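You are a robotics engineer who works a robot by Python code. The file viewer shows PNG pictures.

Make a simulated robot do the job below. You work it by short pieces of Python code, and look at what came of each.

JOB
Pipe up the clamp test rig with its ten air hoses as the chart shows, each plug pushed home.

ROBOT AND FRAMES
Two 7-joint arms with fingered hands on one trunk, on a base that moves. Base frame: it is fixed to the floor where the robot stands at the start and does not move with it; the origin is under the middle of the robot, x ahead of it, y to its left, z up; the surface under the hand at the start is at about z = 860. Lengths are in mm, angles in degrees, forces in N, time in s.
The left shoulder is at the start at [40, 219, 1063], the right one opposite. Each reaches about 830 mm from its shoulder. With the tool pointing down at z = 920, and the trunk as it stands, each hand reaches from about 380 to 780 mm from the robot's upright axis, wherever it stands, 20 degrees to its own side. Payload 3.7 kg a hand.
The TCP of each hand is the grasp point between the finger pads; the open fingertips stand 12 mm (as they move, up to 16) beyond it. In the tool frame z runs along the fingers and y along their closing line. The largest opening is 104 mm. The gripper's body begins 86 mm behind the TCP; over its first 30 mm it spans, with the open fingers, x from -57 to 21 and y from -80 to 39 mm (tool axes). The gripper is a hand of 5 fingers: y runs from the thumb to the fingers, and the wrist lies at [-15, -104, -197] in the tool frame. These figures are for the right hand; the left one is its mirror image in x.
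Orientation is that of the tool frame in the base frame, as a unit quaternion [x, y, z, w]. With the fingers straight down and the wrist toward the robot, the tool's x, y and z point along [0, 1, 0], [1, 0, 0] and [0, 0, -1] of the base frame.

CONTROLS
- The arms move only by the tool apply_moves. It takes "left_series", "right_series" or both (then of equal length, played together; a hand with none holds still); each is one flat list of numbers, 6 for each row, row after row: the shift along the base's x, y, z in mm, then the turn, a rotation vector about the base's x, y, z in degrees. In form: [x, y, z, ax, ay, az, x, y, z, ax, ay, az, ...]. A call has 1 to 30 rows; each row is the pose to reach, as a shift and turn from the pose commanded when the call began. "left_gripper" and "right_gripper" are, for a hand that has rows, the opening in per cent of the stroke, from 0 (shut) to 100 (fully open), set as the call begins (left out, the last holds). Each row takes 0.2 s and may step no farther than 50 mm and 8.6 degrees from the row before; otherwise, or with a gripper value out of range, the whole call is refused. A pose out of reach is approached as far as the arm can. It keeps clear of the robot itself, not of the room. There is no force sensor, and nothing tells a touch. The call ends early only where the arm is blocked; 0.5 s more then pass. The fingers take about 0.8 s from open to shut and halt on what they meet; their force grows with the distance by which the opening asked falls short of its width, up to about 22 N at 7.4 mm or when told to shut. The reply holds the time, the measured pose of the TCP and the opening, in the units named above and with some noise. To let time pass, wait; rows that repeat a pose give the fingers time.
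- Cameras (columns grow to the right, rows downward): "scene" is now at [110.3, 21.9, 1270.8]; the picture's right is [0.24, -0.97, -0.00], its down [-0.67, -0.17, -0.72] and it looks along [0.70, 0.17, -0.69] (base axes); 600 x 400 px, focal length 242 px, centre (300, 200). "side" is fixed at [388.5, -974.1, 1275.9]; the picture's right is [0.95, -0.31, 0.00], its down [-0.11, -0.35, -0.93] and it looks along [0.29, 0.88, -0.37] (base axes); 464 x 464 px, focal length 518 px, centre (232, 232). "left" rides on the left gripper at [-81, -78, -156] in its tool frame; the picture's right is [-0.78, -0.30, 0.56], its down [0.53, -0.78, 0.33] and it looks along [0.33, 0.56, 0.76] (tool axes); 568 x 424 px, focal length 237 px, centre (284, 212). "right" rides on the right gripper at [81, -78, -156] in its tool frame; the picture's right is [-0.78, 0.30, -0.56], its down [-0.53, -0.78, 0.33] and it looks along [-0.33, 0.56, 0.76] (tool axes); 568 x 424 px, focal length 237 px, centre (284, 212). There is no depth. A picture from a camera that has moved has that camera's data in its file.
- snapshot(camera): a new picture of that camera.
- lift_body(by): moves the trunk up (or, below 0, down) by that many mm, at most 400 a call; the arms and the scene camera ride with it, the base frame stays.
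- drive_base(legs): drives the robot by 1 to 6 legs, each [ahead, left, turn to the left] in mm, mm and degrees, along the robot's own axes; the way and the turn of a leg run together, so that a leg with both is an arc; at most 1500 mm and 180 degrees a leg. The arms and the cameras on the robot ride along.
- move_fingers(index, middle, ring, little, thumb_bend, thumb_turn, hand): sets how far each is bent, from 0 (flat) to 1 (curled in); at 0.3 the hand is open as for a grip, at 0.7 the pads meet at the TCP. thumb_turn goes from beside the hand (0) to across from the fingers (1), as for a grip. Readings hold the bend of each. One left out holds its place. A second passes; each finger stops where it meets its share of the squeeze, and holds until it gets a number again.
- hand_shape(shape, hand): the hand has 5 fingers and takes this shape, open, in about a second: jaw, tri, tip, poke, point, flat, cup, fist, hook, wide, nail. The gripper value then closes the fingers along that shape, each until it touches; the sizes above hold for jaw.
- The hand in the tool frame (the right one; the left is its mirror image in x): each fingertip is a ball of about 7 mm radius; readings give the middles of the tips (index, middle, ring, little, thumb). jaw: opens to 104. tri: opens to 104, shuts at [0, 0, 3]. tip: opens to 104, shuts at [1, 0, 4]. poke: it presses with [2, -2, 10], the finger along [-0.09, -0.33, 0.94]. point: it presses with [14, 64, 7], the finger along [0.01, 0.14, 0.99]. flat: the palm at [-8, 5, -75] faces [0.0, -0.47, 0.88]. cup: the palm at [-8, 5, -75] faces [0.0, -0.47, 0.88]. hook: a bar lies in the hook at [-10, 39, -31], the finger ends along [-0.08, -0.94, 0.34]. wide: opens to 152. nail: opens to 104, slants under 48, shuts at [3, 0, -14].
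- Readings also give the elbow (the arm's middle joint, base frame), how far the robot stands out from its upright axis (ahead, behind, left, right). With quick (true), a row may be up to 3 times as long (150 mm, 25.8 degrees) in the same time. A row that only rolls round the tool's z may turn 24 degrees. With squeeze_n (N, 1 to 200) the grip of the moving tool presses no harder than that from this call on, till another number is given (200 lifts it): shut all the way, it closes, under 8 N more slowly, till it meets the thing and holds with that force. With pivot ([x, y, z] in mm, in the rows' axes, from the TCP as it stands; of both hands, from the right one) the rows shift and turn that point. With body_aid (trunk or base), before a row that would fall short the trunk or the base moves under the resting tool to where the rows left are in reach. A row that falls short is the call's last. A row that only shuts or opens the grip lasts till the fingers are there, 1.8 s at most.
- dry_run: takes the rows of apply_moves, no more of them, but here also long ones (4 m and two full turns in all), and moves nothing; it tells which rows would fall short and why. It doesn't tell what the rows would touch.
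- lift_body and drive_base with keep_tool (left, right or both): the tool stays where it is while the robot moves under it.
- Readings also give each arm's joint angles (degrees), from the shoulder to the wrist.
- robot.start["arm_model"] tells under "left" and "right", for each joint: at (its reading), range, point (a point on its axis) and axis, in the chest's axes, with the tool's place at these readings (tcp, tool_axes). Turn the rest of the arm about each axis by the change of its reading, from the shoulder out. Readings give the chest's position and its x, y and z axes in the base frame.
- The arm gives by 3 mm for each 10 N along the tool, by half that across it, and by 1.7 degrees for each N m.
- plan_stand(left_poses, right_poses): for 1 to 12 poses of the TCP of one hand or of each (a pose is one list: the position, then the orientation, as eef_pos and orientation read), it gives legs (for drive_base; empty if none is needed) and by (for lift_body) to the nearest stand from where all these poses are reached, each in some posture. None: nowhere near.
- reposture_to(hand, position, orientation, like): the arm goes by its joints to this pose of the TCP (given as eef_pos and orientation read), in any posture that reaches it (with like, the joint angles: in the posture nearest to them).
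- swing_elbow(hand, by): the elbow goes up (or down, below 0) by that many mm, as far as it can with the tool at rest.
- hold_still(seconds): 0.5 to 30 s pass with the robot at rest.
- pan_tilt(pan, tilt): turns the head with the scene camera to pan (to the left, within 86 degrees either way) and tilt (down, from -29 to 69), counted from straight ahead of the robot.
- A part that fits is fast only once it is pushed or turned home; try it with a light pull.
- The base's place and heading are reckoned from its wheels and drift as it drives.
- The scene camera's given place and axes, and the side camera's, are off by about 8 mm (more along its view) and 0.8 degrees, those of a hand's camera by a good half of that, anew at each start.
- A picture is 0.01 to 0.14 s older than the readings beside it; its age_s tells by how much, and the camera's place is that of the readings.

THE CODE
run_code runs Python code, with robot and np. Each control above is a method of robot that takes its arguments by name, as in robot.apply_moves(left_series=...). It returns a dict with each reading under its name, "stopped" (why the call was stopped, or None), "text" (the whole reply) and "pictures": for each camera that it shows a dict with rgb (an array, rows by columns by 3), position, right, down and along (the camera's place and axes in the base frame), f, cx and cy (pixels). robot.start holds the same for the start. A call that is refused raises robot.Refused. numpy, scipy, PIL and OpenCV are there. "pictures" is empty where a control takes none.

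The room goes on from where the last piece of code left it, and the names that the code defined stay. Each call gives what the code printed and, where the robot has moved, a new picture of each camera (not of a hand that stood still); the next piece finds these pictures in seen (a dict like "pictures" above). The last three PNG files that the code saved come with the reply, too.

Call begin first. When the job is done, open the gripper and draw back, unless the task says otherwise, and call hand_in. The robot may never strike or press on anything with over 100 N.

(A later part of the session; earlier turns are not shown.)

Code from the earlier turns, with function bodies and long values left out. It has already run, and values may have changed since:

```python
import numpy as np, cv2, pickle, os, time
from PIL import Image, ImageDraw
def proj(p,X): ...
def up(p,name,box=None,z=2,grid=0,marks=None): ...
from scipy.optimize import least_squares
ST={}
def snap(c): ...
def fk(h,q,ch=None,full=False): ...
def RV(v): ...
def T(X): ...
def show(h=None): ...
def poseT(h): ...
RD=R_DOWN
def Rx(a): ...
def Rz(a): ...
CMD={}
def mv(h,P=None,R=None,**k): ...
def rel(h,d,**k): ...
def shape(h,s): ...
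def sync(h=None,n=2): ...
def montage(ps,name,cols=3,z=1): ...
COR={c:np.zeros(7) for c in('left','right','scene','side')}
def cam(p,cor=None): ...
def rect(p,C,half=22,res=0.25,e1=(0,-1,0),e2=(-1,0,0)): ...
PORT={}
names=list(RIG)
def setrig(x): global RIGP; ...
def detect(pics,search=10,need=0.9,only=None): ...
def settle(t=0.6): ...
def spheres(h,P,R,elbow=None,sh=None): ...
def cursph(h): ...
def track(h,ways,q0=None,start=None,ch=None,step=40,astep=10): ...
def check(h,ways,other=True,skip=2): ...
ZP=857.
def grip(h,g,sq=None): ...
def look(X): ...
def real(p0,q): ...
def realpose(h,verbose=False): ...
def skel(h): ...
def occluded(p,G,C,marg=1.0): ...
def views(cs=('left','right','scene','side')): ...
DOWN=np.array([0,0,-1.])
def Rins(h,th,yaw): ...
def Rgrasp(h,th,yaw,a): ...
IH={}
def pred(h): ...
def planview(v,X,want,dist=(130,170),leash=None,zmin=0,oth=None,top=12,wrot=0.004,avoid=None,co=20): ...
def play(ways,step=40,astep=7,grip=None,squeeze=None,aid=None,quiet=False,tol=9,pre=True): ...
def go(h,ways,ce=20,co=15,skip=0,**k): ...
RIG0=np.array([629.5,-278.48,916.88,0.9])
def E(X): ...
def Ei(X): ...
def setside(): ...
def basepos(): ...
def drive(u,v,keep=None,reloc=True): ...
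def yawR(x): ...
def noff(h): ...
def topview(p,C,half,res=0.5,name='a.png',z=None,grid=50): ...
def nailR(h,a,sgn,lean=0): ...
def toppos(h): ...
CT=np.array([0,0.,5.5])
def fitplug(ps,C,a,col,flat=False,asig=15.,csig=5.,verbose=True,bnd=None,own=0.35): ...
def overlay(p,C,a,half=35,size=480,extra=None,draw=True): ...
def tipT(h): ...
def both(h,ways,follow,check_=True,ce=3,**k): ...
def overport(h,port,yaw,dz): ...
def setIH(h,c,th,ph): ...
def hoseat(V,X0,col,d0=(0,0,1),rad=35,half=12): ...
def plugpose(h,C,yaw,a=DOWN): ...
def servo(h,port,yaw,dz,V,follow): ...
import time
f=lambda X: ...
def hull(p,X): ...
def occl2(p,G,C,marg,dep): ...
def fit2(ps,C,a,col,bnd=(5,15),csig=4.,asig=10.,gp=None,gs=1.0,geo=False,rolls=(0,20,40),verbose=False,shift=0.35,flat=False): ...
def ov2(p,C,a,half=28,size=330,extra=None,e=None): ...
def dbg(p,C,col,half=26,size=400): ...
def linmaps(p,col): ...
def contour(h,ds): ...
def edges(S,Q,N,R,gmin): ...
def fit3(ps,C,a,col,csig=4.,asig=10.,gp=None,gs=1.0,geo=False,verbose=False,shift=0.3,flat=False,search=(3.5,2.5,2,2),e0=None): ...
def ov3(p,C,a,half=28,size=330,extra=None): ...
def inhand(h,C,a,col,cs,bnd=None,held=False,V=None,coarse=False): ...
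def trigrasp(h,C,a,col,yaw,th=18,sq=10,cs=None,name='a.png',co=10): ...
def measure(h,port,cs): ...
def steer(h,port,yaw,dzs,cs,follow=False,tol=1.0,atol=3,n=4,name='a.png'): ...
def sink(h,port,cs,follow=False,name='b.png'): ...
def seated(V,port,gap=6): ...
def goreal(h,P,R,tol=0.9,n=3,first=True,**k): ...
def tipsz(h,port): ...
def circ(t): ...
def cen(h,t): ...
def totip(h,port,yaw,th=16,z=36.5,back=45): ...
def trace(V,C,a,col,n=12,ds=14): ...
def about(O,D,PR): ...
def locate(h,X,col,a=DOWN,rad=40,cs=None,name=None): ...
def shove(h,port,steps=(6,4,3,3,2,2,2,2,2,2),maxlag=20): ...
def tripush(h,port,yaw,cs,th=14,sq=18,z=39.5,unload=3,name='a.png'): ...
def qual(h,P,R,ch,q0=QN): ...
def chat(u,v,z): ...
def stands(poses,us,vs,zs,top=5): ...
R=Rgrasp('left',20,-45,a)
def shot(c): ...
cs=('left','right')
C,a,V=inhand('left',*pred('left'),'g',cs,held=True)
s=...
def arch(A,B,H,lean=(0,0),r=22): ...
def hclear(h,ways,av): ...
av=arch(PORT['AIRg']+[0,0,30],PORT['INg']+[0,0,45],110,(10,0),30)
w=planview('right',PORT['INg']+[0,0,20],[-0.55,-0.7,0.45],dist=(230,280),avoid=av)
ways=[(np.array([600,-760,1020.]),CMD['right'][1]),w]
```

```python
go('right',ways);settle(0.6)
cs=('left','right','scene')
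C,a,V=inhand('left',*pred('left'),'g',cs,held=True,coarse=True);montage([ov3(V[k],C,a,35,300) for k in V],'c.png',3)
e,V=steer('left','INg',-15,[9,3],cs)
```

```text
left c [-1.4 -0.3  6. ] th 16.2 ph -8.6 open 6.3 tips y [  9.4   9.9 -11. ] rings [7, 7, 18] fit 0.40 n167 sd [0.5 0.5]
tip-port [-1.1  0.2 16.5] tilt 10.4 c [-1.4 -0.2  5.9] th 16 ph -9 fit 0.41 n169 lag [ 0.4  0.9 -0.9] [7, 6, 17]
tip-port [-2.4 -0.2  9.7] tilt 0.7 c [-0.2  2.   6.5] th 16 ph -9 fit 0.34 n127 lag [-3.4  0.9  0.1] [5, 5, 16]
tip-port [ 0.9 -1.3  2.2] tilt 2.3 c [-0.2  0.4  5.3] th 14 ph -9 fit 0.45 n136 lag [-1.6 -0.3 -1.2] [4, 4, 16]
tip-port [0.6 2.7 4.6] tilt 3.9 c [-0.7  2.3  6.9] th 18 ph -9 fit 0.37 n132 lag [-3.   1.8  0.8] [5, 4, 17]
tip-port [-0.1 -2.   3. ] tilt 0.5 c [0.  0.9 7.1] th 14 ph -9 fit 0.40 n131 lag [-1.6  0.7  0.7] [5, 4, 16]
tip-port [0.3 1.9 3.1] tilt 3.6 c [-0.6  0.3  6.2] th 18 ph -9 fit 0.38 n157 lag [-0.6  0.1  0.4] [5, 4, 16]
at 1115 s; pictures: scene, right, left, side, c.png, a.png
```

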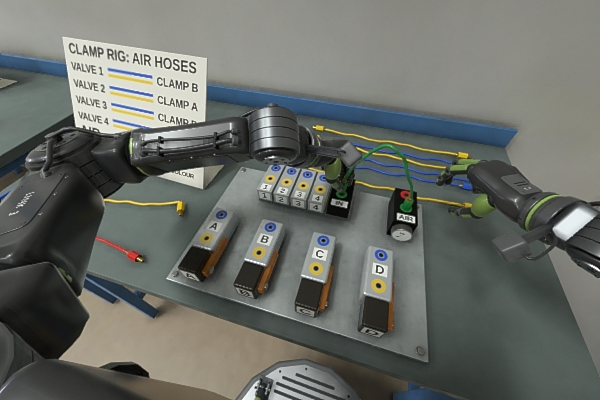

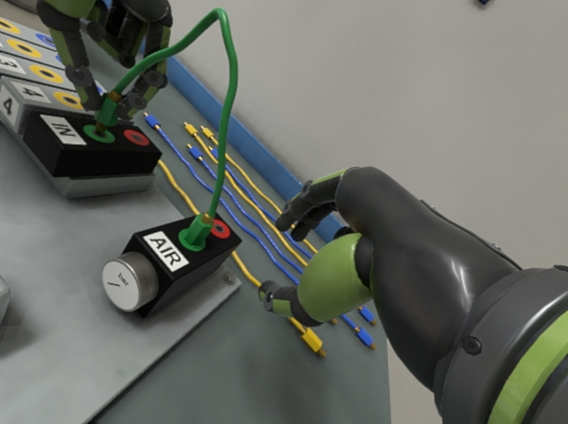

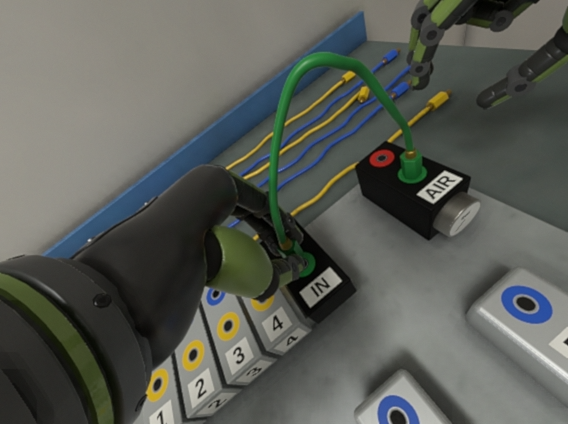

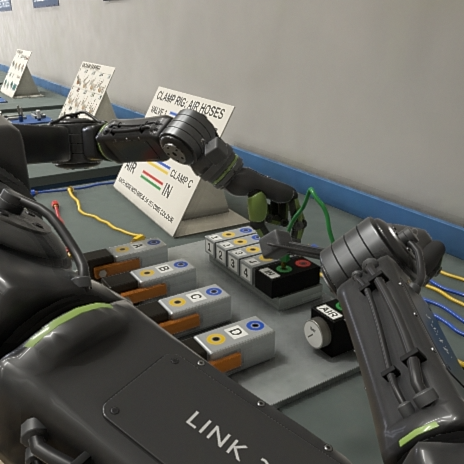

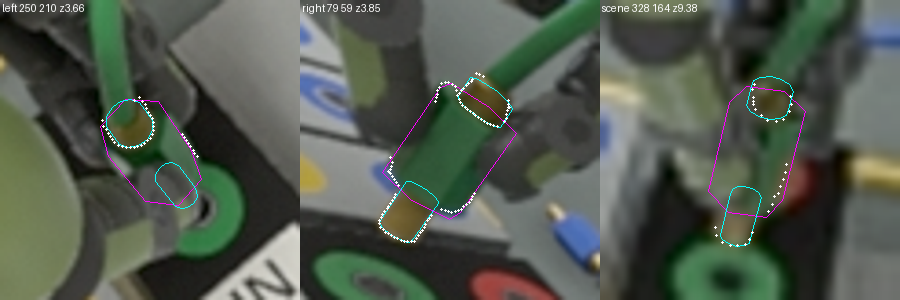

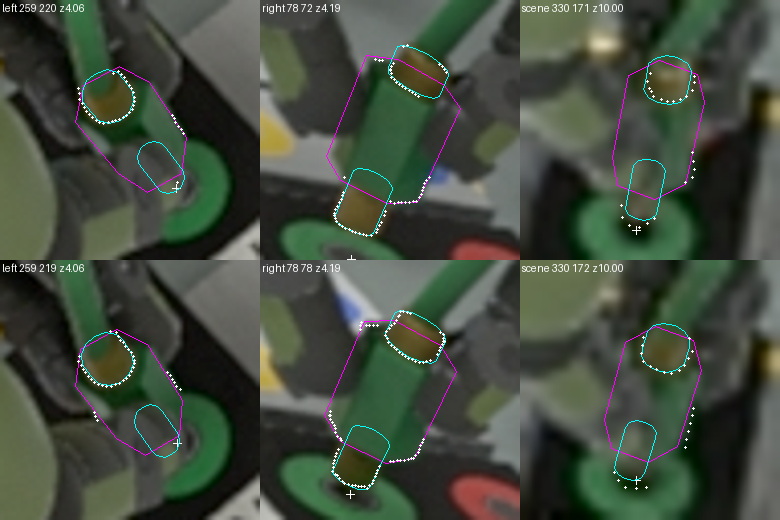

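```python
s=open('lib36.py').read().split('def steer')[0]+'''
def steer(h,port,yaw,dzs,cs,follow=False,tol=1.1,atol=4.5,n=4,name='a.png'):
    ims=[];H=[]
    def meas():
        e,tl,V,im=measure(h,port,cs);H.append(np.r_[IH[h][0],IH[h][1]]);m=np.average(H[-3:],0,weights=[1,1.3,1.8][-len(H[-3:]):])
        IH[h]=(m[:3],m[3:]/np.linalg.norm(m[3:]));P,R=V[h]['real'];ef=P+R@tipT(h)-PORT[port]
        return (e+ef)/2,np.degrees(np.arccos(-(R@IH[h][1])[2])),V,im
    e,tl,V,im=meas()
    for dz in dzs:
      for it in range(n):
        if (tl>2 and it==0 and dz==dzs[0]) or tl>atol: w=servo(h,port,yaw,dz,V,follow)
        else: w=(CMD[h][0]-(e-[0,0,dz])*(1 if it==0 else 0.7),CMD[h][1])
        both(h,[w],follow,check_=False,step=15,astep=5);settle(0.6)
        e,tl,V,im=meas()
        if np.linalg.norm(e[:2])<(tol if dz==dzs[-1] else 3) and tl<atol+(0 if dz==dzs[-1] else 3): break
      ims+=im
    print('=> e',e,'tilt %.1f'%tl)
    if name: montage(ims[-2*len(cs):],name,len(cs))
    return e,V
def sink(h,port,cs,e0=None,follow=False,name='b.png'):
    """from just above the bore down into it; returns the gap"""
    P0,R,_=realpose(h);e0=P0+R@tipT(h)-PORT[port] if e0 is None else e0;z0=e0[2];tot=0;P=P0;log=[]
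    for d in (z0+2.5,3,2,1.5,1.5):
        c=np.clip((e0+P-P0)[:2],-2,2)*0.6
        both(h,[(CMD[h][0]-[c[0],c[1],d],CMD[h][1])],follow,check_=False,step=3);settle(0.6);tot+=d
        P,R,_=realpose(h);e=e0+P-P0;lag=e[2]-(z0-tot);log.append('%s lag %.1f'%(e,lag))
        if lag>3.6 or e[2]<-6: break
    print(' | '.join(log))
    e,tl,V,im=measure(h,port,cs)
    if name: montage(im+[overlay(p,PORT[port]+[0,0,12],None,24,260,[PORT[port]]) for p in V.values()],name,len(V))
    return e
'''
open('lib36.py','w').write(s);exec(s)
setIH('left',[-0.4,0.6,6.4],16,-9)
e=sink('left','INg',cs,np.array([0.2,1.1,3.1]))
```

```text
[-0.1  0.4 -2. ] lag 0.5 | [-1.4 -0.6 -1.9] lag 3.6 | [-1.2  2.1 -4.9] lag 2.6 | [-0.1  0.2 -6.4] lag 2.6
tip-port [ 1.1 -0.1 -6.1] tilt 1.9 c [-0.1  2.2  6. ] th 15 ph -11 fit 0.29 n90 lag [-2.5  1.8  2.8] [4, 3, 13]
at 1120 s; pictures: scene, left, side, b.png
```

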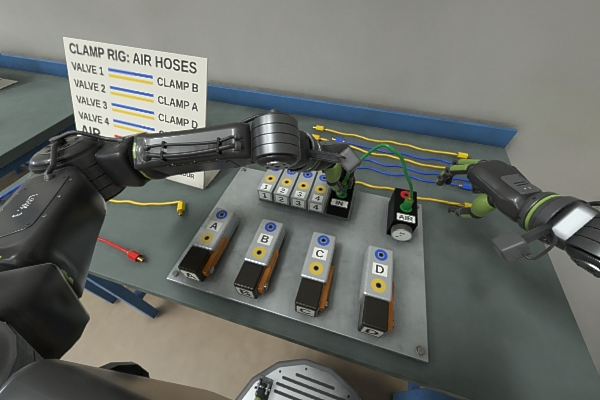

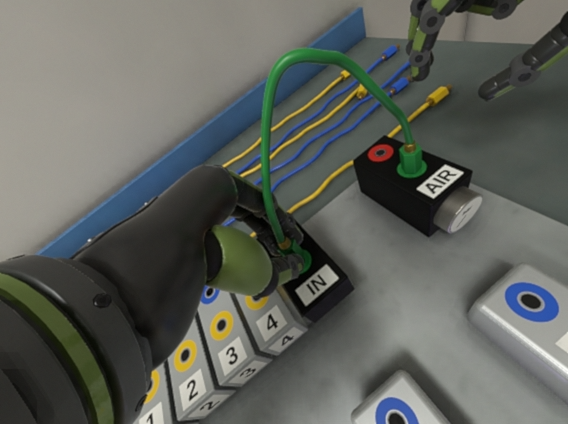

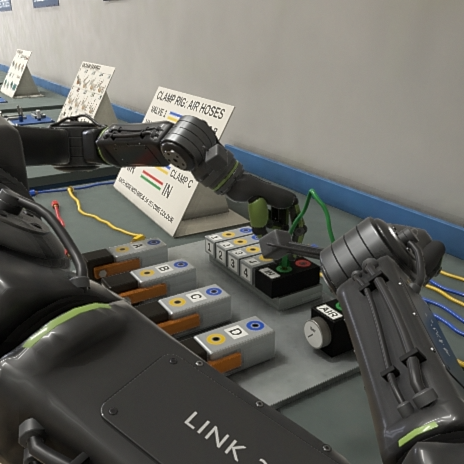

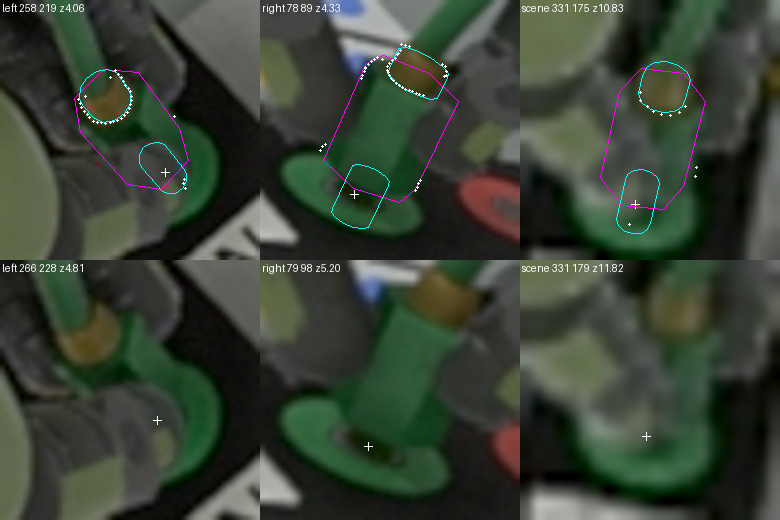

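```python
g=tripush('left','INg',-15,cs,th=14,z=38)
```

```text
start [[3.4, -11.2, 40.2], [10.2, 6.7, 38.3], [-7.9, 2.0, 39.8]] [ 2.5 -0.6]
6/4 z37.2 r9.3 c2 | 10/6 z36.3 r7.4 c2 | 13/8 z35.6 r7.4 c2 | 16/12 z36.4 r7.7 c3 | 18/13 z36.0 r7.4 c2 | 20/14 z34.9 r7.1 c1 | 22/16 z35.2 r7.7 c2 | 24/19 z36.0 r7.4 c0 | 26/20 z34.8 r7.4 c1 | 28/21 z33.8 r7.7 c2
INg gap 3.4 lean [ 4.  -2.2] fit 0.55 n145 sd 0.34
at 1144 s; pictures: scene, left, side, a.png
```

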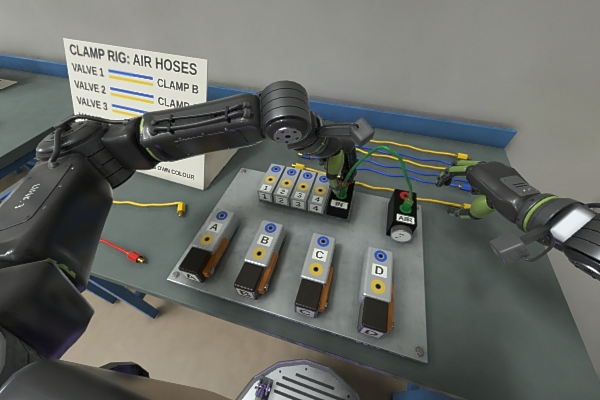

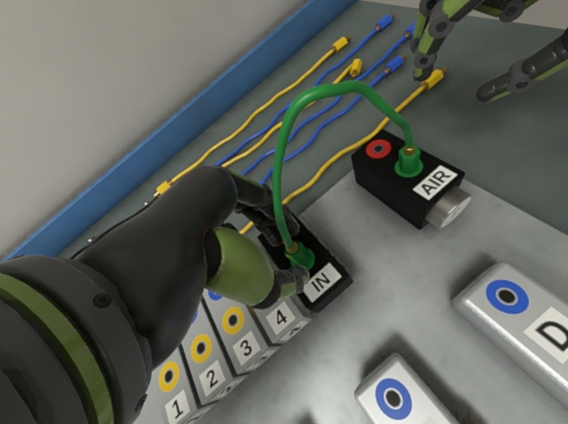

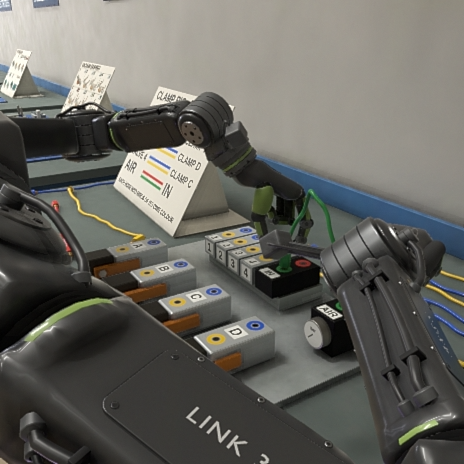

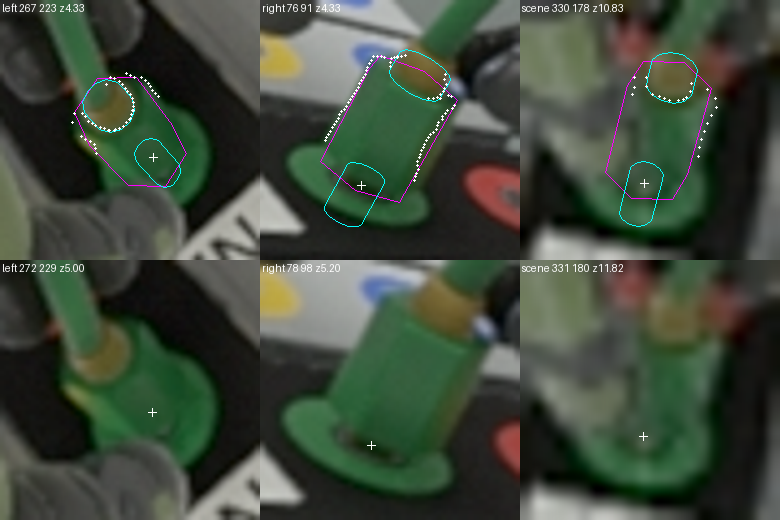

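```python
s='''
def wiggle(h,r=2.6,n=22,turns=2.6):
    P,R=CMD[h];t=np.linspace(0.15,1,n)
    w=[(P+[r*k*np.cos(2*np.pi*turns*k),r*k*np.sin(2*np.pi*turns*k),0],R) for k in t]+[(P,R)]
    play({h:w},step=10,tol=28,pre=False);settle(0.5)
def shove(h,port,gap=5.5,lags=(9,12,15),zhome=32.0):
    t,P0=tipsz(h,port);c0=np.clip(cen(h,t),-3,3);idx=[0,2] if ST[h+'_shape']=='tip' else [0,1,2];z0=t[idx,2].mean()
    log=['c %s z%.1f'%(c0,z0)];tot=0;P=P0;lag=0;z=z0
    def st(tag):
        t,P=tipsz(h,port);lag=tot-(P0-P)[2];z=t[idx,2].mean();log.append('%s lag%.0f z%.1f r%.1f c%s'%(tag,lag,z,np.linalg.norm(t[idx,:2],axis=1).mean(),(P-P0)[:2]+c0));return P,lag,z
    for L in lags:
        for k in range(3):
            d=min(7,L-lag+1)
            if d<2 or z<zhome-1.5: break
            c=np.clip((P-P0)[:2]+c0,-2.5,2.5)*0.8
            play({h:[(CMD[h][0]-[c[0],c[1],d],CMD[h][1])]},step=3,tol=28,pre=False);settle(0.5);tot+=d;P,lag,z=st('push')
        if z<zhome-1.5: break
        wiggle(h);P,lag,z=st('wig')
        if z<zhome: break
    print(' | '.join(log))
    play({h:[(CMD[h][0]+[0,0,lag+1],CMD[h][1])]},step=5,tol=28,pre=False)
    return z
def tripush(h,port,yaw,cs,th=14,sq=13,gap=6,unload=3,name='a.png',**k):
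    if unload: rel(h,[0,0,unload],step=4)
    grip(h,24);settle(0.5)
    Rp=Rins(h,th,yaw);goreal(h,PORT[port]+[0,0,gap+31.5]-Rp@[0,1.5,3.7],Rp,step=10,astep=4)
    grip(h,0,sq);settle(0.5)
    zz=shove(h,port,**k);grip(h,24);settle(0.5)
    V=views(cs);g,im=seated(V,port,1.5)
    montage(im+[overlay(p,PORT[port]+[0,0,12],None,24,260,[PORT[port]]) for p in V.values()],name,len(V))
    return g
'''
open('lib45.py','w').write(s);exec(s)
g=tripush('left','INg',-15,cs,gap=4,unload=0)
```

```text
c [2.4 1.3] z35.8 | push lag6 z34.3 r10.1 c[ 1.4 -0.2] | push lag7 z31.0 r9.9 c[1.8 1.3] | push lag11 z32.2 r10.3 c[0.9 1.3] | wig lag9 z29.9 r10.6 c[-0.5  0.6]
INg gap -0.5 lean [-0.4 -1.2] fit 0.43 n153 sd 0.43
at 1160 s; pictures: scene, left, side, a.png
```

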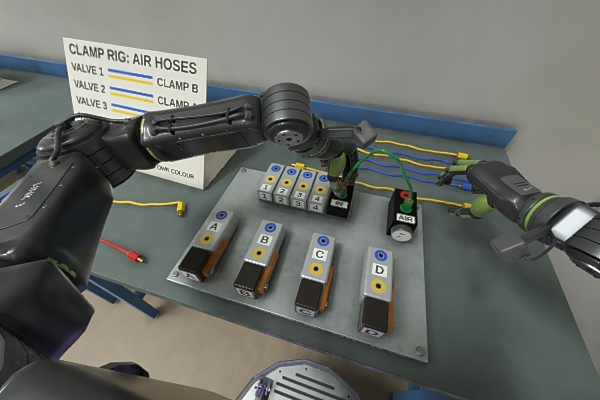

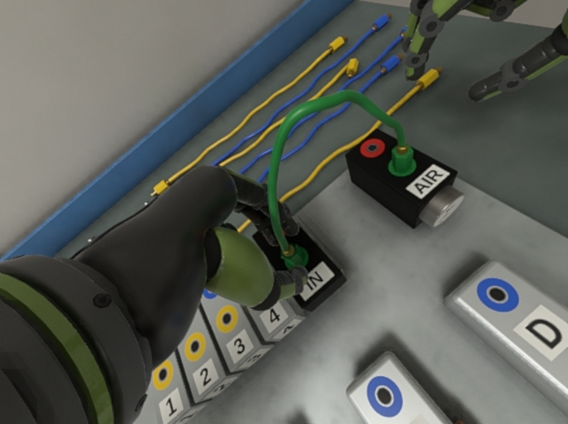

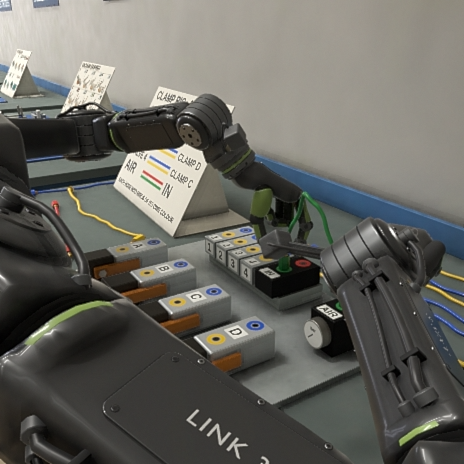

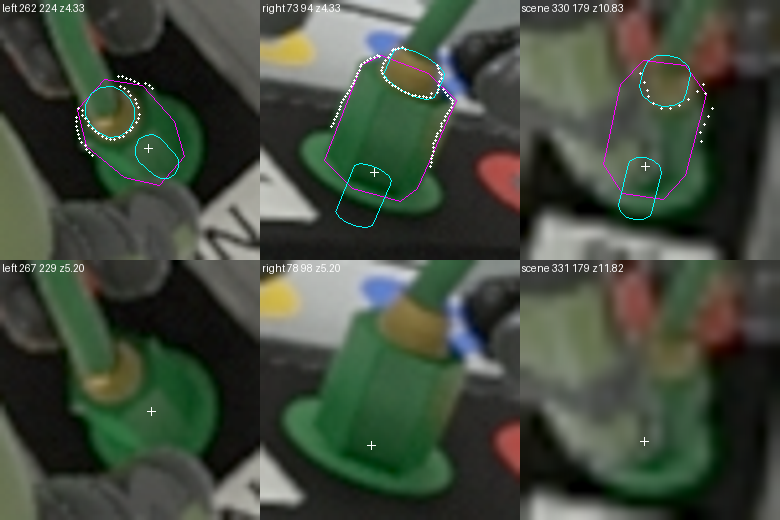

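```python
s='''
def leave(h,up_=120,side=14,g=None):
    sg=1 if h=='left' else -1;P,R=CMD[h];d=R@[sg,0,0]
    play({h:[(P+d*side+[0,0,10],R),(P+d*(side+8)-R[:,2]*up_+[0,0,10],R)]},step=18,grip=g)
'''
open('lib46.py','w').write(s);exec(s)
leave('left',110)
go('right',[(np.array([560,-760,1060.]),Rins('right',25,10))],ce=20)
go('left',[(np.array([520,-260,1010.]),Rins('left',10,-20))],ce=20);settle(0.8)
V=views(('left','right','scene'));print([V[k]['nring'] for k in V])
ims=[]
for k in V:
    ims.append(topview(V[k],E([595,-430,917]),(190,60),0.35,None,917,20));ims.append(topview(V[k],E([430,-380,905]),(190+20,60),0.39,None,905,20))
montage(ims,'a.png',1)
```

```text
[15, 11, 16]
at 1167 s; pictures: scene, right, left, side
```

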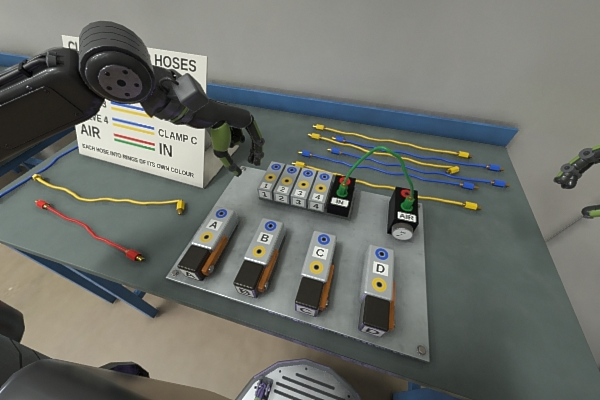

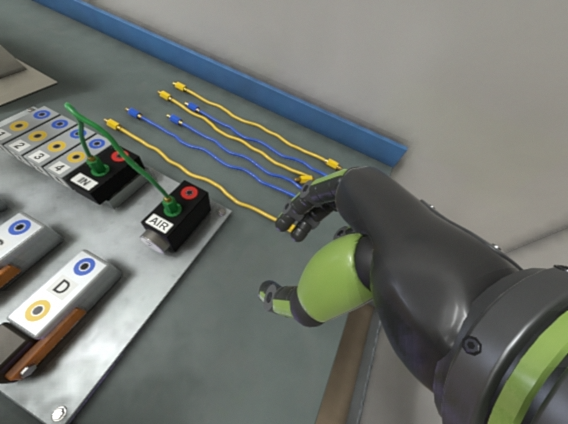

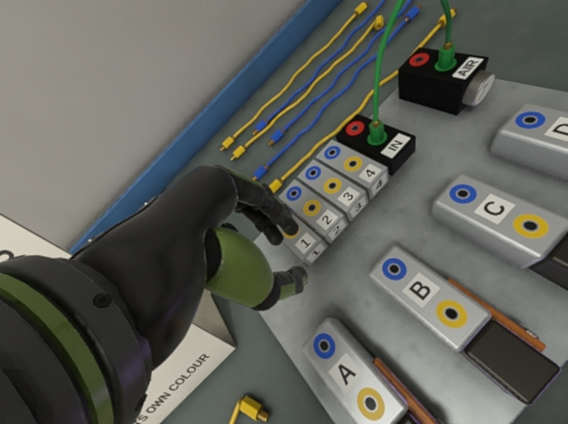

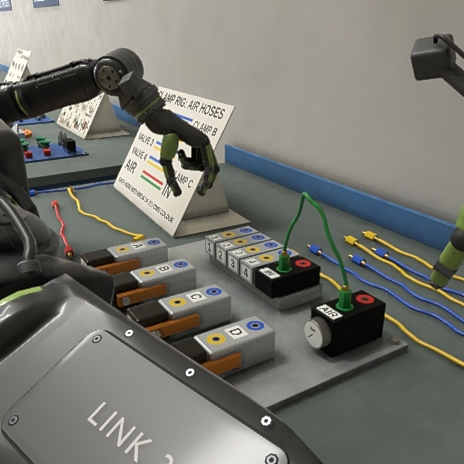

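```python
LAB={'1':[-66,0,0],'2':[-66,-40,0],'3':[-66,-80,0],'4':[-66,-120,0],'IN':[-68,-168,0],'AIR':[-68,-305,0]}
for i,n in enumerate('ABCD'): LAB[n]=[-188,65-110.*i,-12]
def labpos(n): return RIGP[:3]+Rz(RIGP[3])@np.array(LAB[n],float)
def rectL(p,n,half,res=0.4):
    Rr=Rz(RIGP[3]);return rect(p,labpos(n),half,res,Rr@[0,-1,0],Rr@[-1,0,0])[0]
montage([Image.fromarray(rectL(V[k],n,22,0.4)) for k in('left','right','scene') for n in LAB],'a.png',10)
```

```text
at 1167 s; pictures: a.png
```

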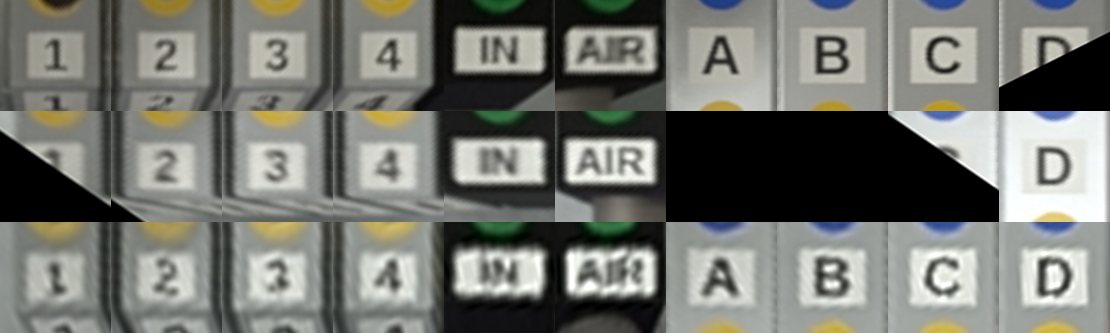

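```python
LH={n:((20,11) if n in('IN','AIR') else (9,8) if n in '1234' else (11,10)) for n in LAB}
grey=lambda im:im.astype(np.float32).mean(2)
LT={n:grey(rectL(V['right' if n in('AIR','D') else 'left'],n,LH[n],0.5)) for n in LAB}
pickle.dump((LAB,LH,LT),open('labels.pkl','wb'))
s='''
def label(p,n,search):
    X=labpos(n);d=X-p['position']
    if d@p['along']<50 or -d[2]/np.linalg.norm(d)<0.25: return None
    uv=proj(p,X+np.array([[0,0,0],[11,13,0],[11,-13,0],[-11,13,0],[-11,-13,0]]))
    if uv.min()<2 or uv[:,0].max()>2*p['cx']-2 or uv[:,1].max()>2*p['cy']-2: return None
    px=np.linalg.norm(d)/p['f'];s_=int(search)
    im=grey(rectL(p,n,(LH[n][0]+s_,LH[n][1]+s_),0.5));tp=LT[n]
    if px>1.4: tp=cv2.GaussianBlur(tp,(0,0),np.sqrt(px**2-1.3**2)*0.9)
    m=cv2.matchTemplate(im,tp,cv2.TM_CCOEFF_NORMED);iy,ix=np.unravel_index(m.argmax(),m.shape)
    if m.max()<0.86 or min(iy,ix)==0 or iy==m.shape[0]-1 or ix==m.shape[1]-1: return None
    sub=lambda a,b,c:0.5*(a-c)/(a-2*b+c-1e-9)
    dx=(ix+sub(*m[iy,ix-1:ix+2]))*0.5-s_;dy=(iy+sub(*m[iy-1:iy+2,ix]))*0.5-s_
    return proj(p,X+Rz(RIGP[3])@[-dy,-dx,0])
FULL=set()
def marks(q,search,need):
    ob=detect([q],search,need,[n for n in names if n not in FULL] or ['1b']);X=[PORT[o[1]] for o in ob];U=[o[2] for o in ob];w=[1.]*len(ob)
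    for n in LAB:
        r=label(q,n,min(search,8))
        if r is not None: X.append(labpos(n));U.append(r);w.append(0.6)
    return np.array(X),np.array(U),np.array(w)
def pnp(p,search=6,need=0.8,only=None,pn=None,an=None,verbose=False):
    c0=COR[p['cam']].copy();q=cam(p)
    pn=pn or {'scene':3,'side':3}.get(p['cam'],1.0);an=an or {'scene':0.5,'side':0.3}.get(p['cam'],0.1)
    n_=0;x=np.zeros(6)
    for it in range(2):
        X,U,w=marks(q,search if it==0 else 3,need)
        if len(X)<1: break
        def f(x):
            c=c0.copy();c[:6]+=x
            return np.r_[((proj(cam(p,c),X)-U)*w[:,None]).ravel()/0.1,x/np.array([pn]*3+[an]*3)]
        s_=least_squares(f,x); s_=least_squares(f,s_.x,loss='soft_l1');x=s_.x
        c=c0.copy();c[:6]+=x;q=cam(p,c);n_=len(X)
    q['nring']=n_;q['dx']=x
    if verbose and n_: print(p['cam'],'marks',n_,'dx',np.round(x,2).tolist(),'res',np.round(np.abs(s_.fun[:2*n_]).reshape(-1,2).max(1)*0.1/w,2).tolist())
    return q
def relocate(cs=('scene',),search=14):
    ps=[shot(c) for c in cs]
    for it in range(3):
        qs=[cam(p) for p in ps];M=[marks(q,(search,6,4)[it],0.7) for q in qs];n=sum(len(m[0]) for m in M)
        if n<3: print('relocate: too few marks',n);return False
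        L=[(m[0]-RIGP[:3])@Rz(RIGP[3]) if len(m[0]) else None for m in M]
        def f(x):
            return np.concatenate([(proj(q,np.r_[x[:2],RIG0[2]]+l@Rz(x[2]).T)-m[1]).ravel() for q,l,m in zip(qs,L,M) if l is not None])
        r=least_squares(f,RIGP[[0,1,3]],loss='soft_l1',f_scale=0.3)
        setrig([r.x[0],r.x[1],RIG0[2],r.x[2]])
    print('rig at',np.round(RIGP-RIG0,2).tolist(),'marks',n,'rms',round(float(np.sqrt((r.fun**2).mean())),2),'base',Ei(basepos()))
    setside();return True
'''
open('lib47.py','w').write(s);exec(s)
FULL|={'INg','AIRg'}
t=time.time()
for c in('left','right','scene','side'): pnp(shot(c),4 if c in('left','right') else 8,0.75,verbose=True)
print(time.time()-t);relocate()
```

```text
left marks 24 dx [-0.11, 0.3, 1.39, 0.04, -0.04, 0.02] res [0.01, 0.01, 0.03, 0.02, 0.02, 0.02, 0.05, 0.02, 0.01, 0.01, 0.02, 0.02, 0.02, 0.01, 0.03, 0.01, 0.01, 0.0, 0.0, 0.02, 0.18, 0.01, 0.01, 0.01]
right marks 17 dx [0.56, -0.46, 0.52, 0.06, -0.0, -0.03] res [0.02, 0.01, 0.01, 0.02, 0.04, 0.03, 0.03, 0.01, 0.04, 0.01, 0.03, 0.08, 0.12, 0.16, 0.21, 0.02, 0.01]
scene marks 25 dx [0.12, -0.04, 0.05, -0.0, -0.02, -0.01] res [0.02, 0.03, 0.03, 0.01, 0.01, 0.01, 0.01, 0.05, 0.01, 0.02, 0.01, 0.04, 0.02, 0.01, 0.01, 0.01, 0.2, 0.06, 0.05, 0.12, 0.12, 0.02, 0.0, 0.09, 0.13]
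side marks 20 dx [0.2, 0.14, -0.06, 0.01, -0.01, 0.01] res [0.01, 0.05, 0.02, 0.02, 0.02, 0.03, 0.04, 0.03, 0.03, 0.04, 0.03, 0.02, 0.0, 0.02, 0.04, 0.16, 0.01, 0.05, 0.17, 0.12]
6.4772422313690186
rig at [-1.24, 8.48, 0.0, 0.83] marks 25 rms 0.05 base [ 106.9 -502.7    0. ]
at 1167 s; pictures: none, as the robot has not moved
```

```python
V=views(('left','right','side'))
X,d,_=hoseat(V,E([620,-490,1045]),'g',(0,1,0),30,8)
Rl=Rins('left',8,-10)
go('left',[(np.array([560,-330,1110.]),Rl),(np.array([690,X[1],1110.]),Rl),(np.array([690,X[1],1022.]),Rl)],grip=0,ce=20)
go('left',[(np.array([565,X[1],1016.]),Rl)],step=15)
go('left',[(np.array([590,X[1],1040.]),Rl),(np.array([600,X[1]+20,1130.]),Rl)],step=20)
```

```text
hose [ 592.8 -481.6 1047. ] [0.13, 0.85, -0.51] score 0.99 ['left', 'right', 'side']
at 1174 s; pictures: scene, left, side
```

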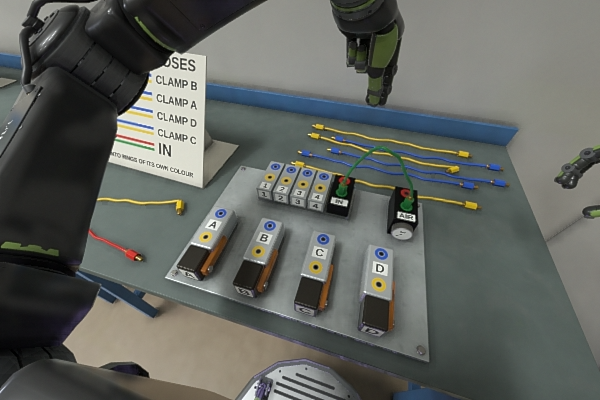

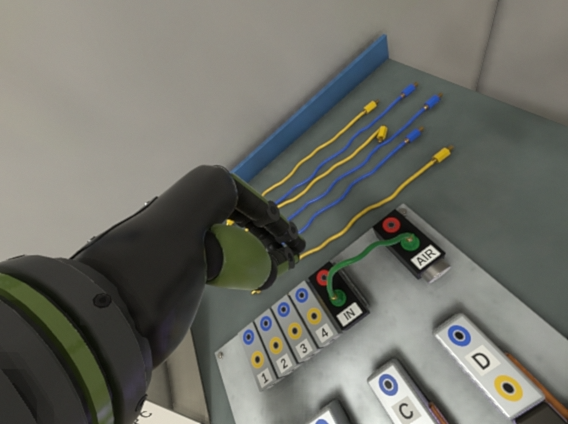

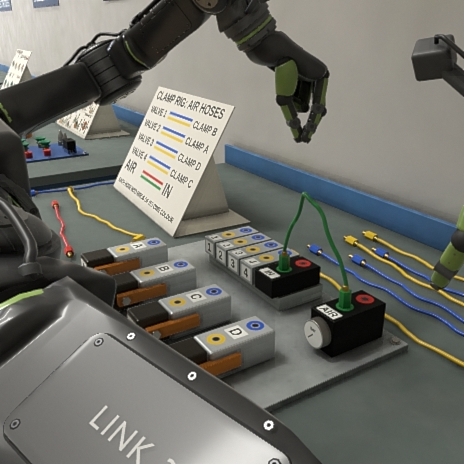

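```python
go('right',[(np.array([540,-800,1150.]),Rins('right',18,10))])
go('left',[(np.array([560,-330,1130.]),Rins('left',5,-10))])
shape('left','nail');grip('left',25)
R0=yawR(np.array([0,1,0.]))
stands([('left',E([372,85,843]),R0),('left',E([372,85,1080]),R0)],(-120,-80,-40),(-230,-150,-70),(1130,),4)
drive(-70,-150);show()
look(E([400,60,857]));settle(0.5);p=pnp(shot('scene'),8,0.7,verbose=True)
topview(p,E([420,110,857]),(260,140),0.5,'a.png',853)
```

```text
(27, -120, -230, 1130, [32, 27])
(23, -80, -230, 1130, [23, 25])
(22, -120, -150, 1130, [28, 22])
(19, -80, -150, 1130, [20, 19])
rig at [1.84, 11.48, 0.0, 1.23] marks 25 rms 0.06 base [ -59.5 -145.3    0. ]
left T [ 384.7   25.2 1129.3] z [-0.02, -0.08, -1.0] y [0.99, -0.17, -0.01] open 25.5 q [100.5, 48.7, -62.7, 113.1, 83.1, -94.2, 53.7] elb [ 184.7  305.2 1179.5]
right T [ 367.8 -447.6 1148.9] z [-0.06, 0.31, -0.95] y [0.98, 0.18, -0.0] open 42.2 q [87.6, 73.8, -45.0, 106.3, 99.7, -90.3, 33.1] elb [  96.3 -663.7 1140. ]
scene marks 23 dx [-0.91, 1.02, -1.0, -0.01, 0.01, -0.02] res [0.03, 0.02, 0.07, 0.01, 0.02, 0.02, 0.03, 0.03, 0.06, 0.01, 0.01, 0.01, 0.01, 0.0, 0.03, 0.04, 0.19, 0.12, 0.07, 0.19, 0.08, 0.09, 0.07]
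at 1187 s; pictures: scene, right, left, side, a.png
```

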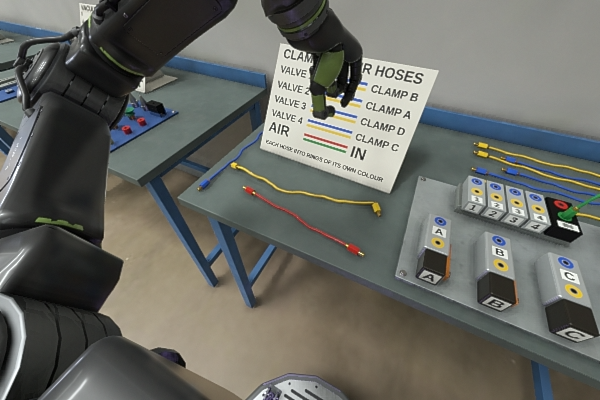

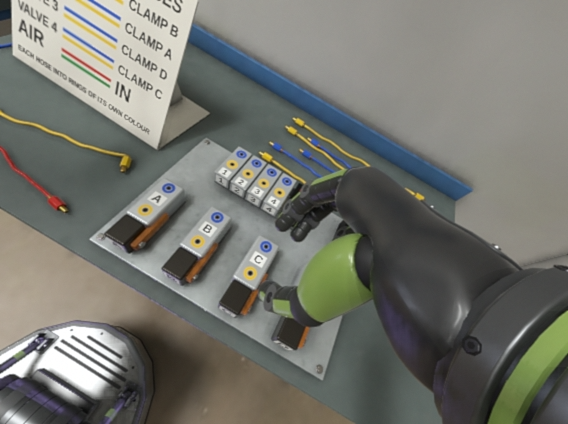

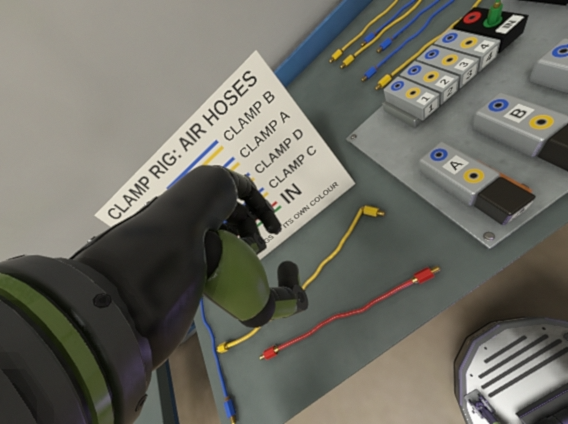

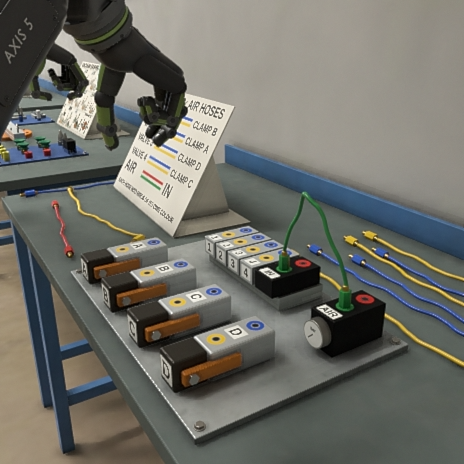

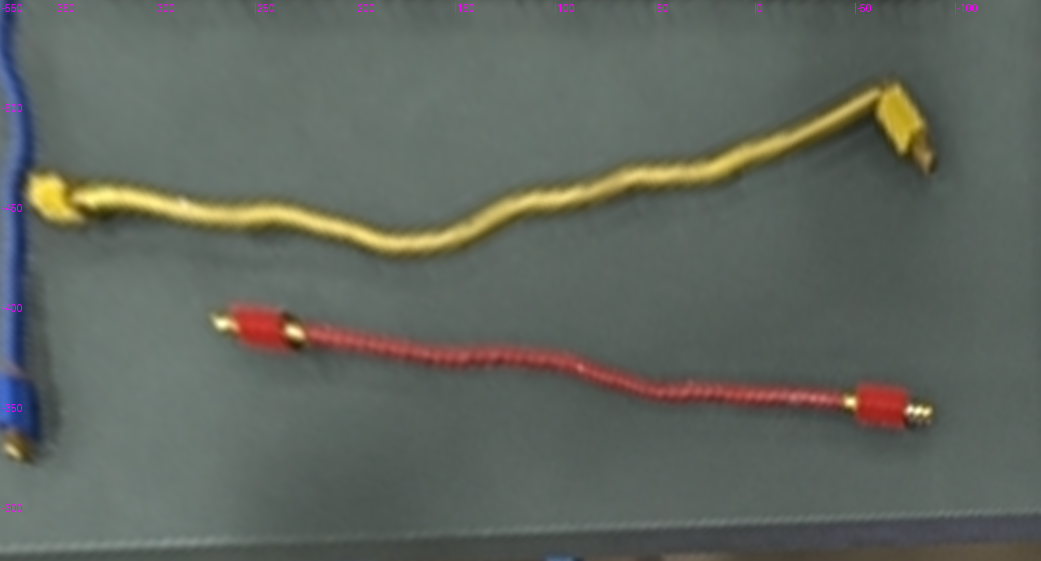

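```python
s='''
ZH=853.
def flathose(p,X,d,col,rad=14,half=14):
    d=np.array([d[0],d[1],0.]);d/=np.linalg.norm(d);n=np.cross([0,0,1],d);X=np.array([X[0],X[1],ZH])
    im,G=rect(p,X,(half,rad+6),0.5,d,n);S=cv2.GaussianBlur(linmaps({'rgb':im},col)[0],(0,0),3.0)
    t=np.arange(-rad-6,rad+6.01,0.5);j=(S*np.exp(-0.5*(t/rad)**2)[:,None]).argmax(0);xs=np.arange(-half,half+.01,0.5);ys=[]
    for k,jj in enumerate(j):
        w=np.clip(S[:,k]-0.5*S[jj,k],0,None)*(np.abs(t-t[jj])<6);ys.append((w*t).sum()/(w.sum()+1e-9))
    ok=~occluded(p,proj(p,X+xs[:,None]*d+np.array(ys)[:,None]*n),X,0)
    co=np.polyfit(xs[ok],np.array(ys)[ok],1);d2=d+n*co[0];d2/=np.linalg.norm(d2)
    print('hose',X+n*co[1],np.round(d2,2).tolist(),'peak',int(S[j,np.arange(len(j))][ok].mean()),'n',ok.sum())
    return X+n*co[1],d2
def hosehover(h,X,d,col,g=20,name='a.png',ce=15,rad=14):
    """tool x along d"""
    R=nailR(h,d,1);X=np.array([X[0],X[1],ZH])
    go(h,(X-R@noff(h)+[0,0,55]-R[:,0]*(18 if h=='right' else -18),R),ce=ce,grip=g);settle();sync(h,1)
    p=shot(h);q=pnp(p,4);X2,d2=flathose(q,X,d,col,rad);off=real(p,q)[0]-poseT(h)[0] if q['nring']>=3 else np.zeros(3)
    if name: montage([overlay(q,X2,None,45,300,[X2+d2*s_ for s_ in(-12,0,12)])],name)
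    return X2-off*[1,1,0],d2
def hosepick(h,X,d,sq=10,lift=25):
    R=nailR(h,d,1);P=np.array([X[0],X[1],ZP])-R@noff(h)
    mv(h,P+[0,0,16],R,step=20);sync(h,1)
    for dz in (5,0,-2,-4,-6):
        mv(h,P+[0,0,dz],R,step=8);e=poseT(h)[0]-P
        if e[2]-dz>1.8 and dz<0: break
    print('down',dz,e);mv(h,P+[0,0,e[2]-0.8],R)
    grip(h,0,5);settle(0.5);rel(h,[0,0,lift],step=8);grip(h,0,sq)
    t=np.array(ST[h+'_fingertips']);print('open',ST[h+'_opening'],t[0],t[4],'gap %.1f'%(t[0,1]-t[4,1]))
'''
open('lib48.py','w').write(s);exec(s)
X,d=flathose(p,[371,92],[0.15,1],'r')
go('left',[(np.array([372,90,1000.]),nailR('left',d,1))])
X,d=hosehover('left',X,d,'r')
hosepick('left',X,d)
```

```text
hose [371.2  92.  853. ] [0.27, 0.96, 0.0] peak 73 n 57
hose [370.5  92.2 853. ] [0.25, 0.97, 0.0] peak 77 n 57
down -4 [0.5 0.7 0.2]
open 0.0 [ -6.7   5.  -13.2] [ -3.9 -10.3 -14. ] gap 15.3
at 1199 s; pictures: scene, left, side, a.png
```

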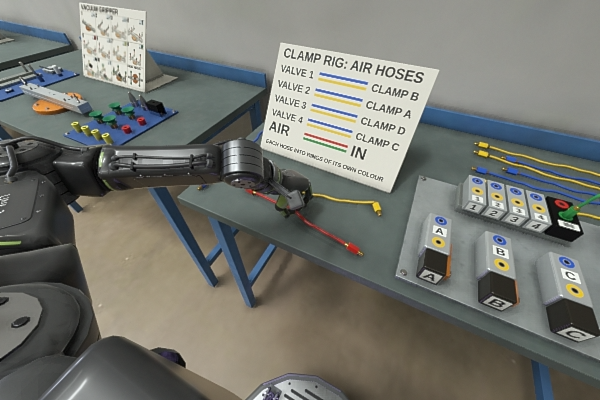

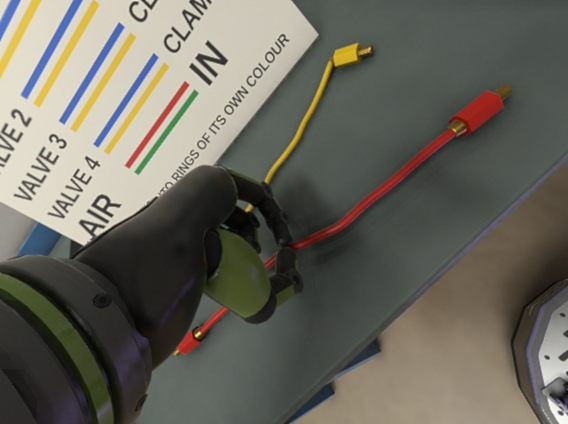

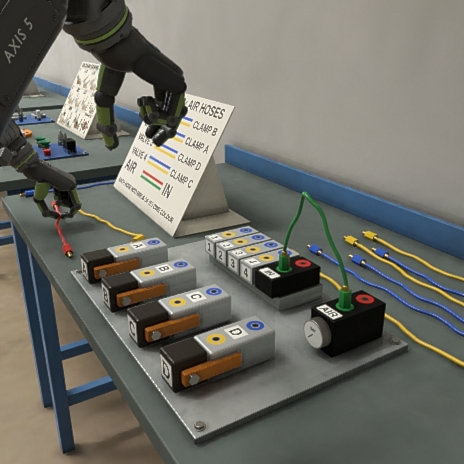

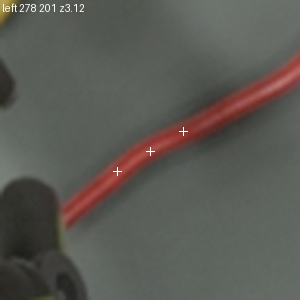

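```python
rel('left',[0,0,190],step=15);settle(1.5)
Xp=toppos('left');print(Xp,ST['left_fingertips'][0],ST['left_fingertips'][4])
look(Xp-[0,60,80]);V=views(('left','right','scene','side'))
up(V['side'],'a.png',(0,60,200,260),4,grid=20)
C,a,V,ims=locate('left',Xp+[-20,-100,-110],'r',[-0.15,-0.6,-0.8],60,('left','right','scene','side'),'b.png')
```

```text
[ 369.4   88.8 1071.6] [-6.7, 5.0, -13.2] [-3.9, -10.3, -14.0]
blob [302.5  -7.3 979.3] err 4.3 ['left', 'scene', 'side']
plug [302.3  -7.8 981.6] [0.014, -0.022, -1.0] rms 0.114
at [302.4  -7.9 981.8] axis [-0.0, -0.0, -1.0] tilt 0 fit 0.39 n234 ['left', 'scene', 'side']
at 1208 s; pictures: scene, left, side, a.png, b.png
```

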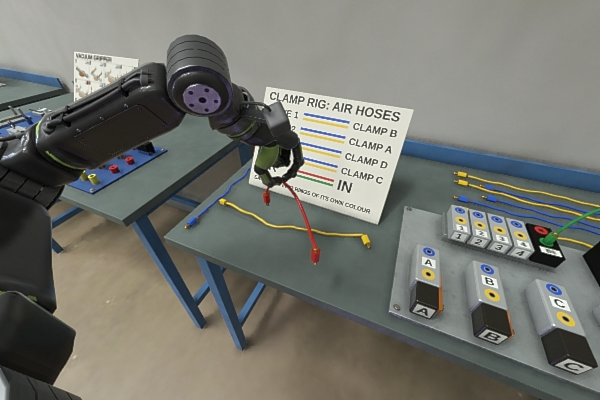

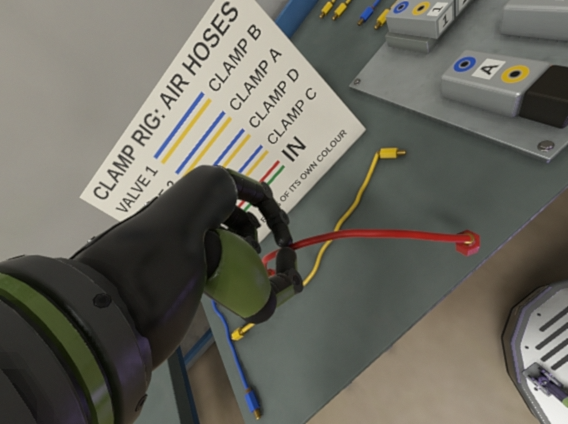

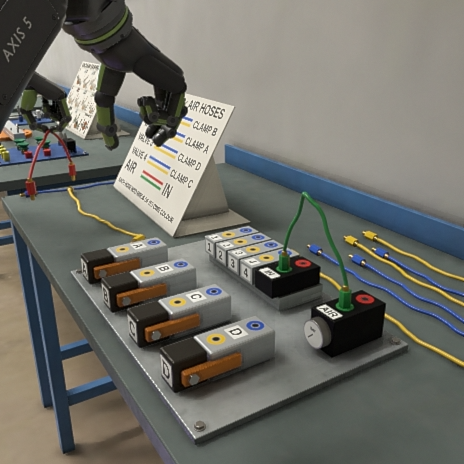

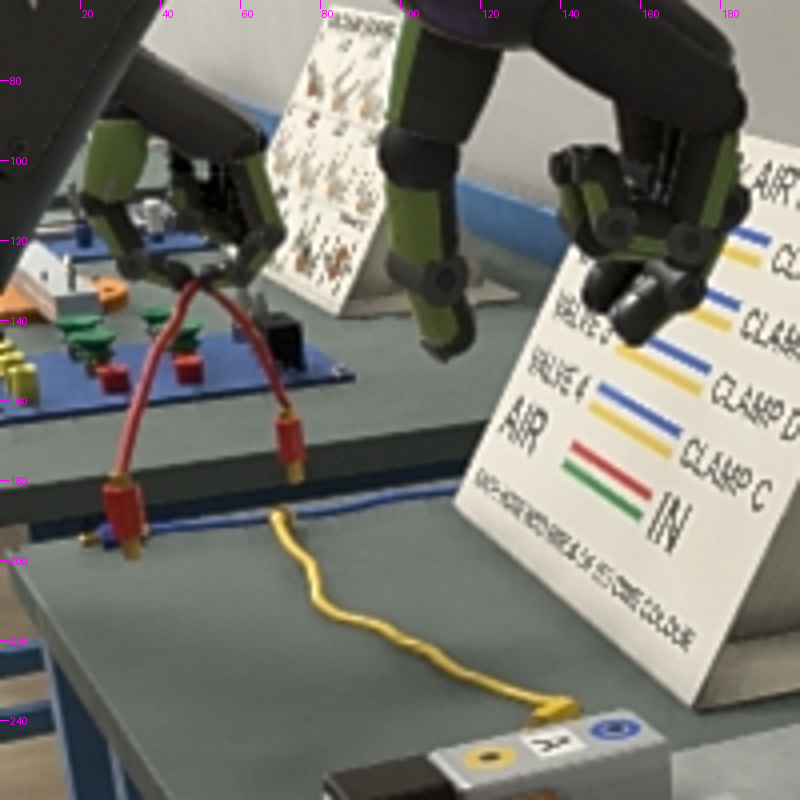

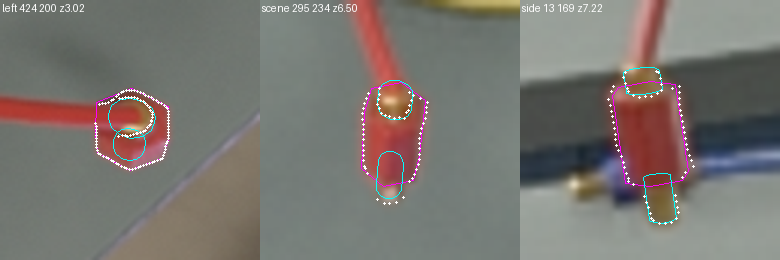

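```python
P,R=CMD['left'];Xp=toppos('left')
w=[about(Xp,RV(-R[:,1]*k),(P,R)) for k in(22,45)];w=[(P_+[0,-30*i,15*i],R_) for i,(P_,R_) in enumerate(w,1)]
check('left',w);go('left',w,astep=4,step=20);settle(1.5)
Xp=toppos('left');print(Xp,ST['left_fingertips'][0],ST['left_fingertips'][4])
C,a,V,ims=locate('left',Xp+[-67,-97,-80],'r',DOWN,70,('left','right','scene','side'),'b.png')
up(V['side'],'a.png',(0,40,200,240),4,grid=20)
```

```text
left ikerr 0.0 env (222.0, 'table', 2) other (433.1, (17, 17)) q [ 76.5  68.8 -56.5 113.9 108.8 -57.2  42.3] elb [  92.5  365.3 1109.9]
[ 368.4   28.7 1100.3] [-6.7, 5.0, -13.2] [-4.3, -10.4, -13.6]
blob [ 280.9  -66.1 1061.6] err 1.6 ['left', 'scene', 'side']
plug [ 281.8  -66.6 1064.1] [0.019, 0.045, -0.999] rms 0.241
at [ 281.7  -66.7 1064. ] axis [0.01, 0.02, -1.0] tilt 1 fit 0.36 n250 ['left', 'scene', 'side']
at 1213 s; pictures: scene, left, side, b.png, a.png
```

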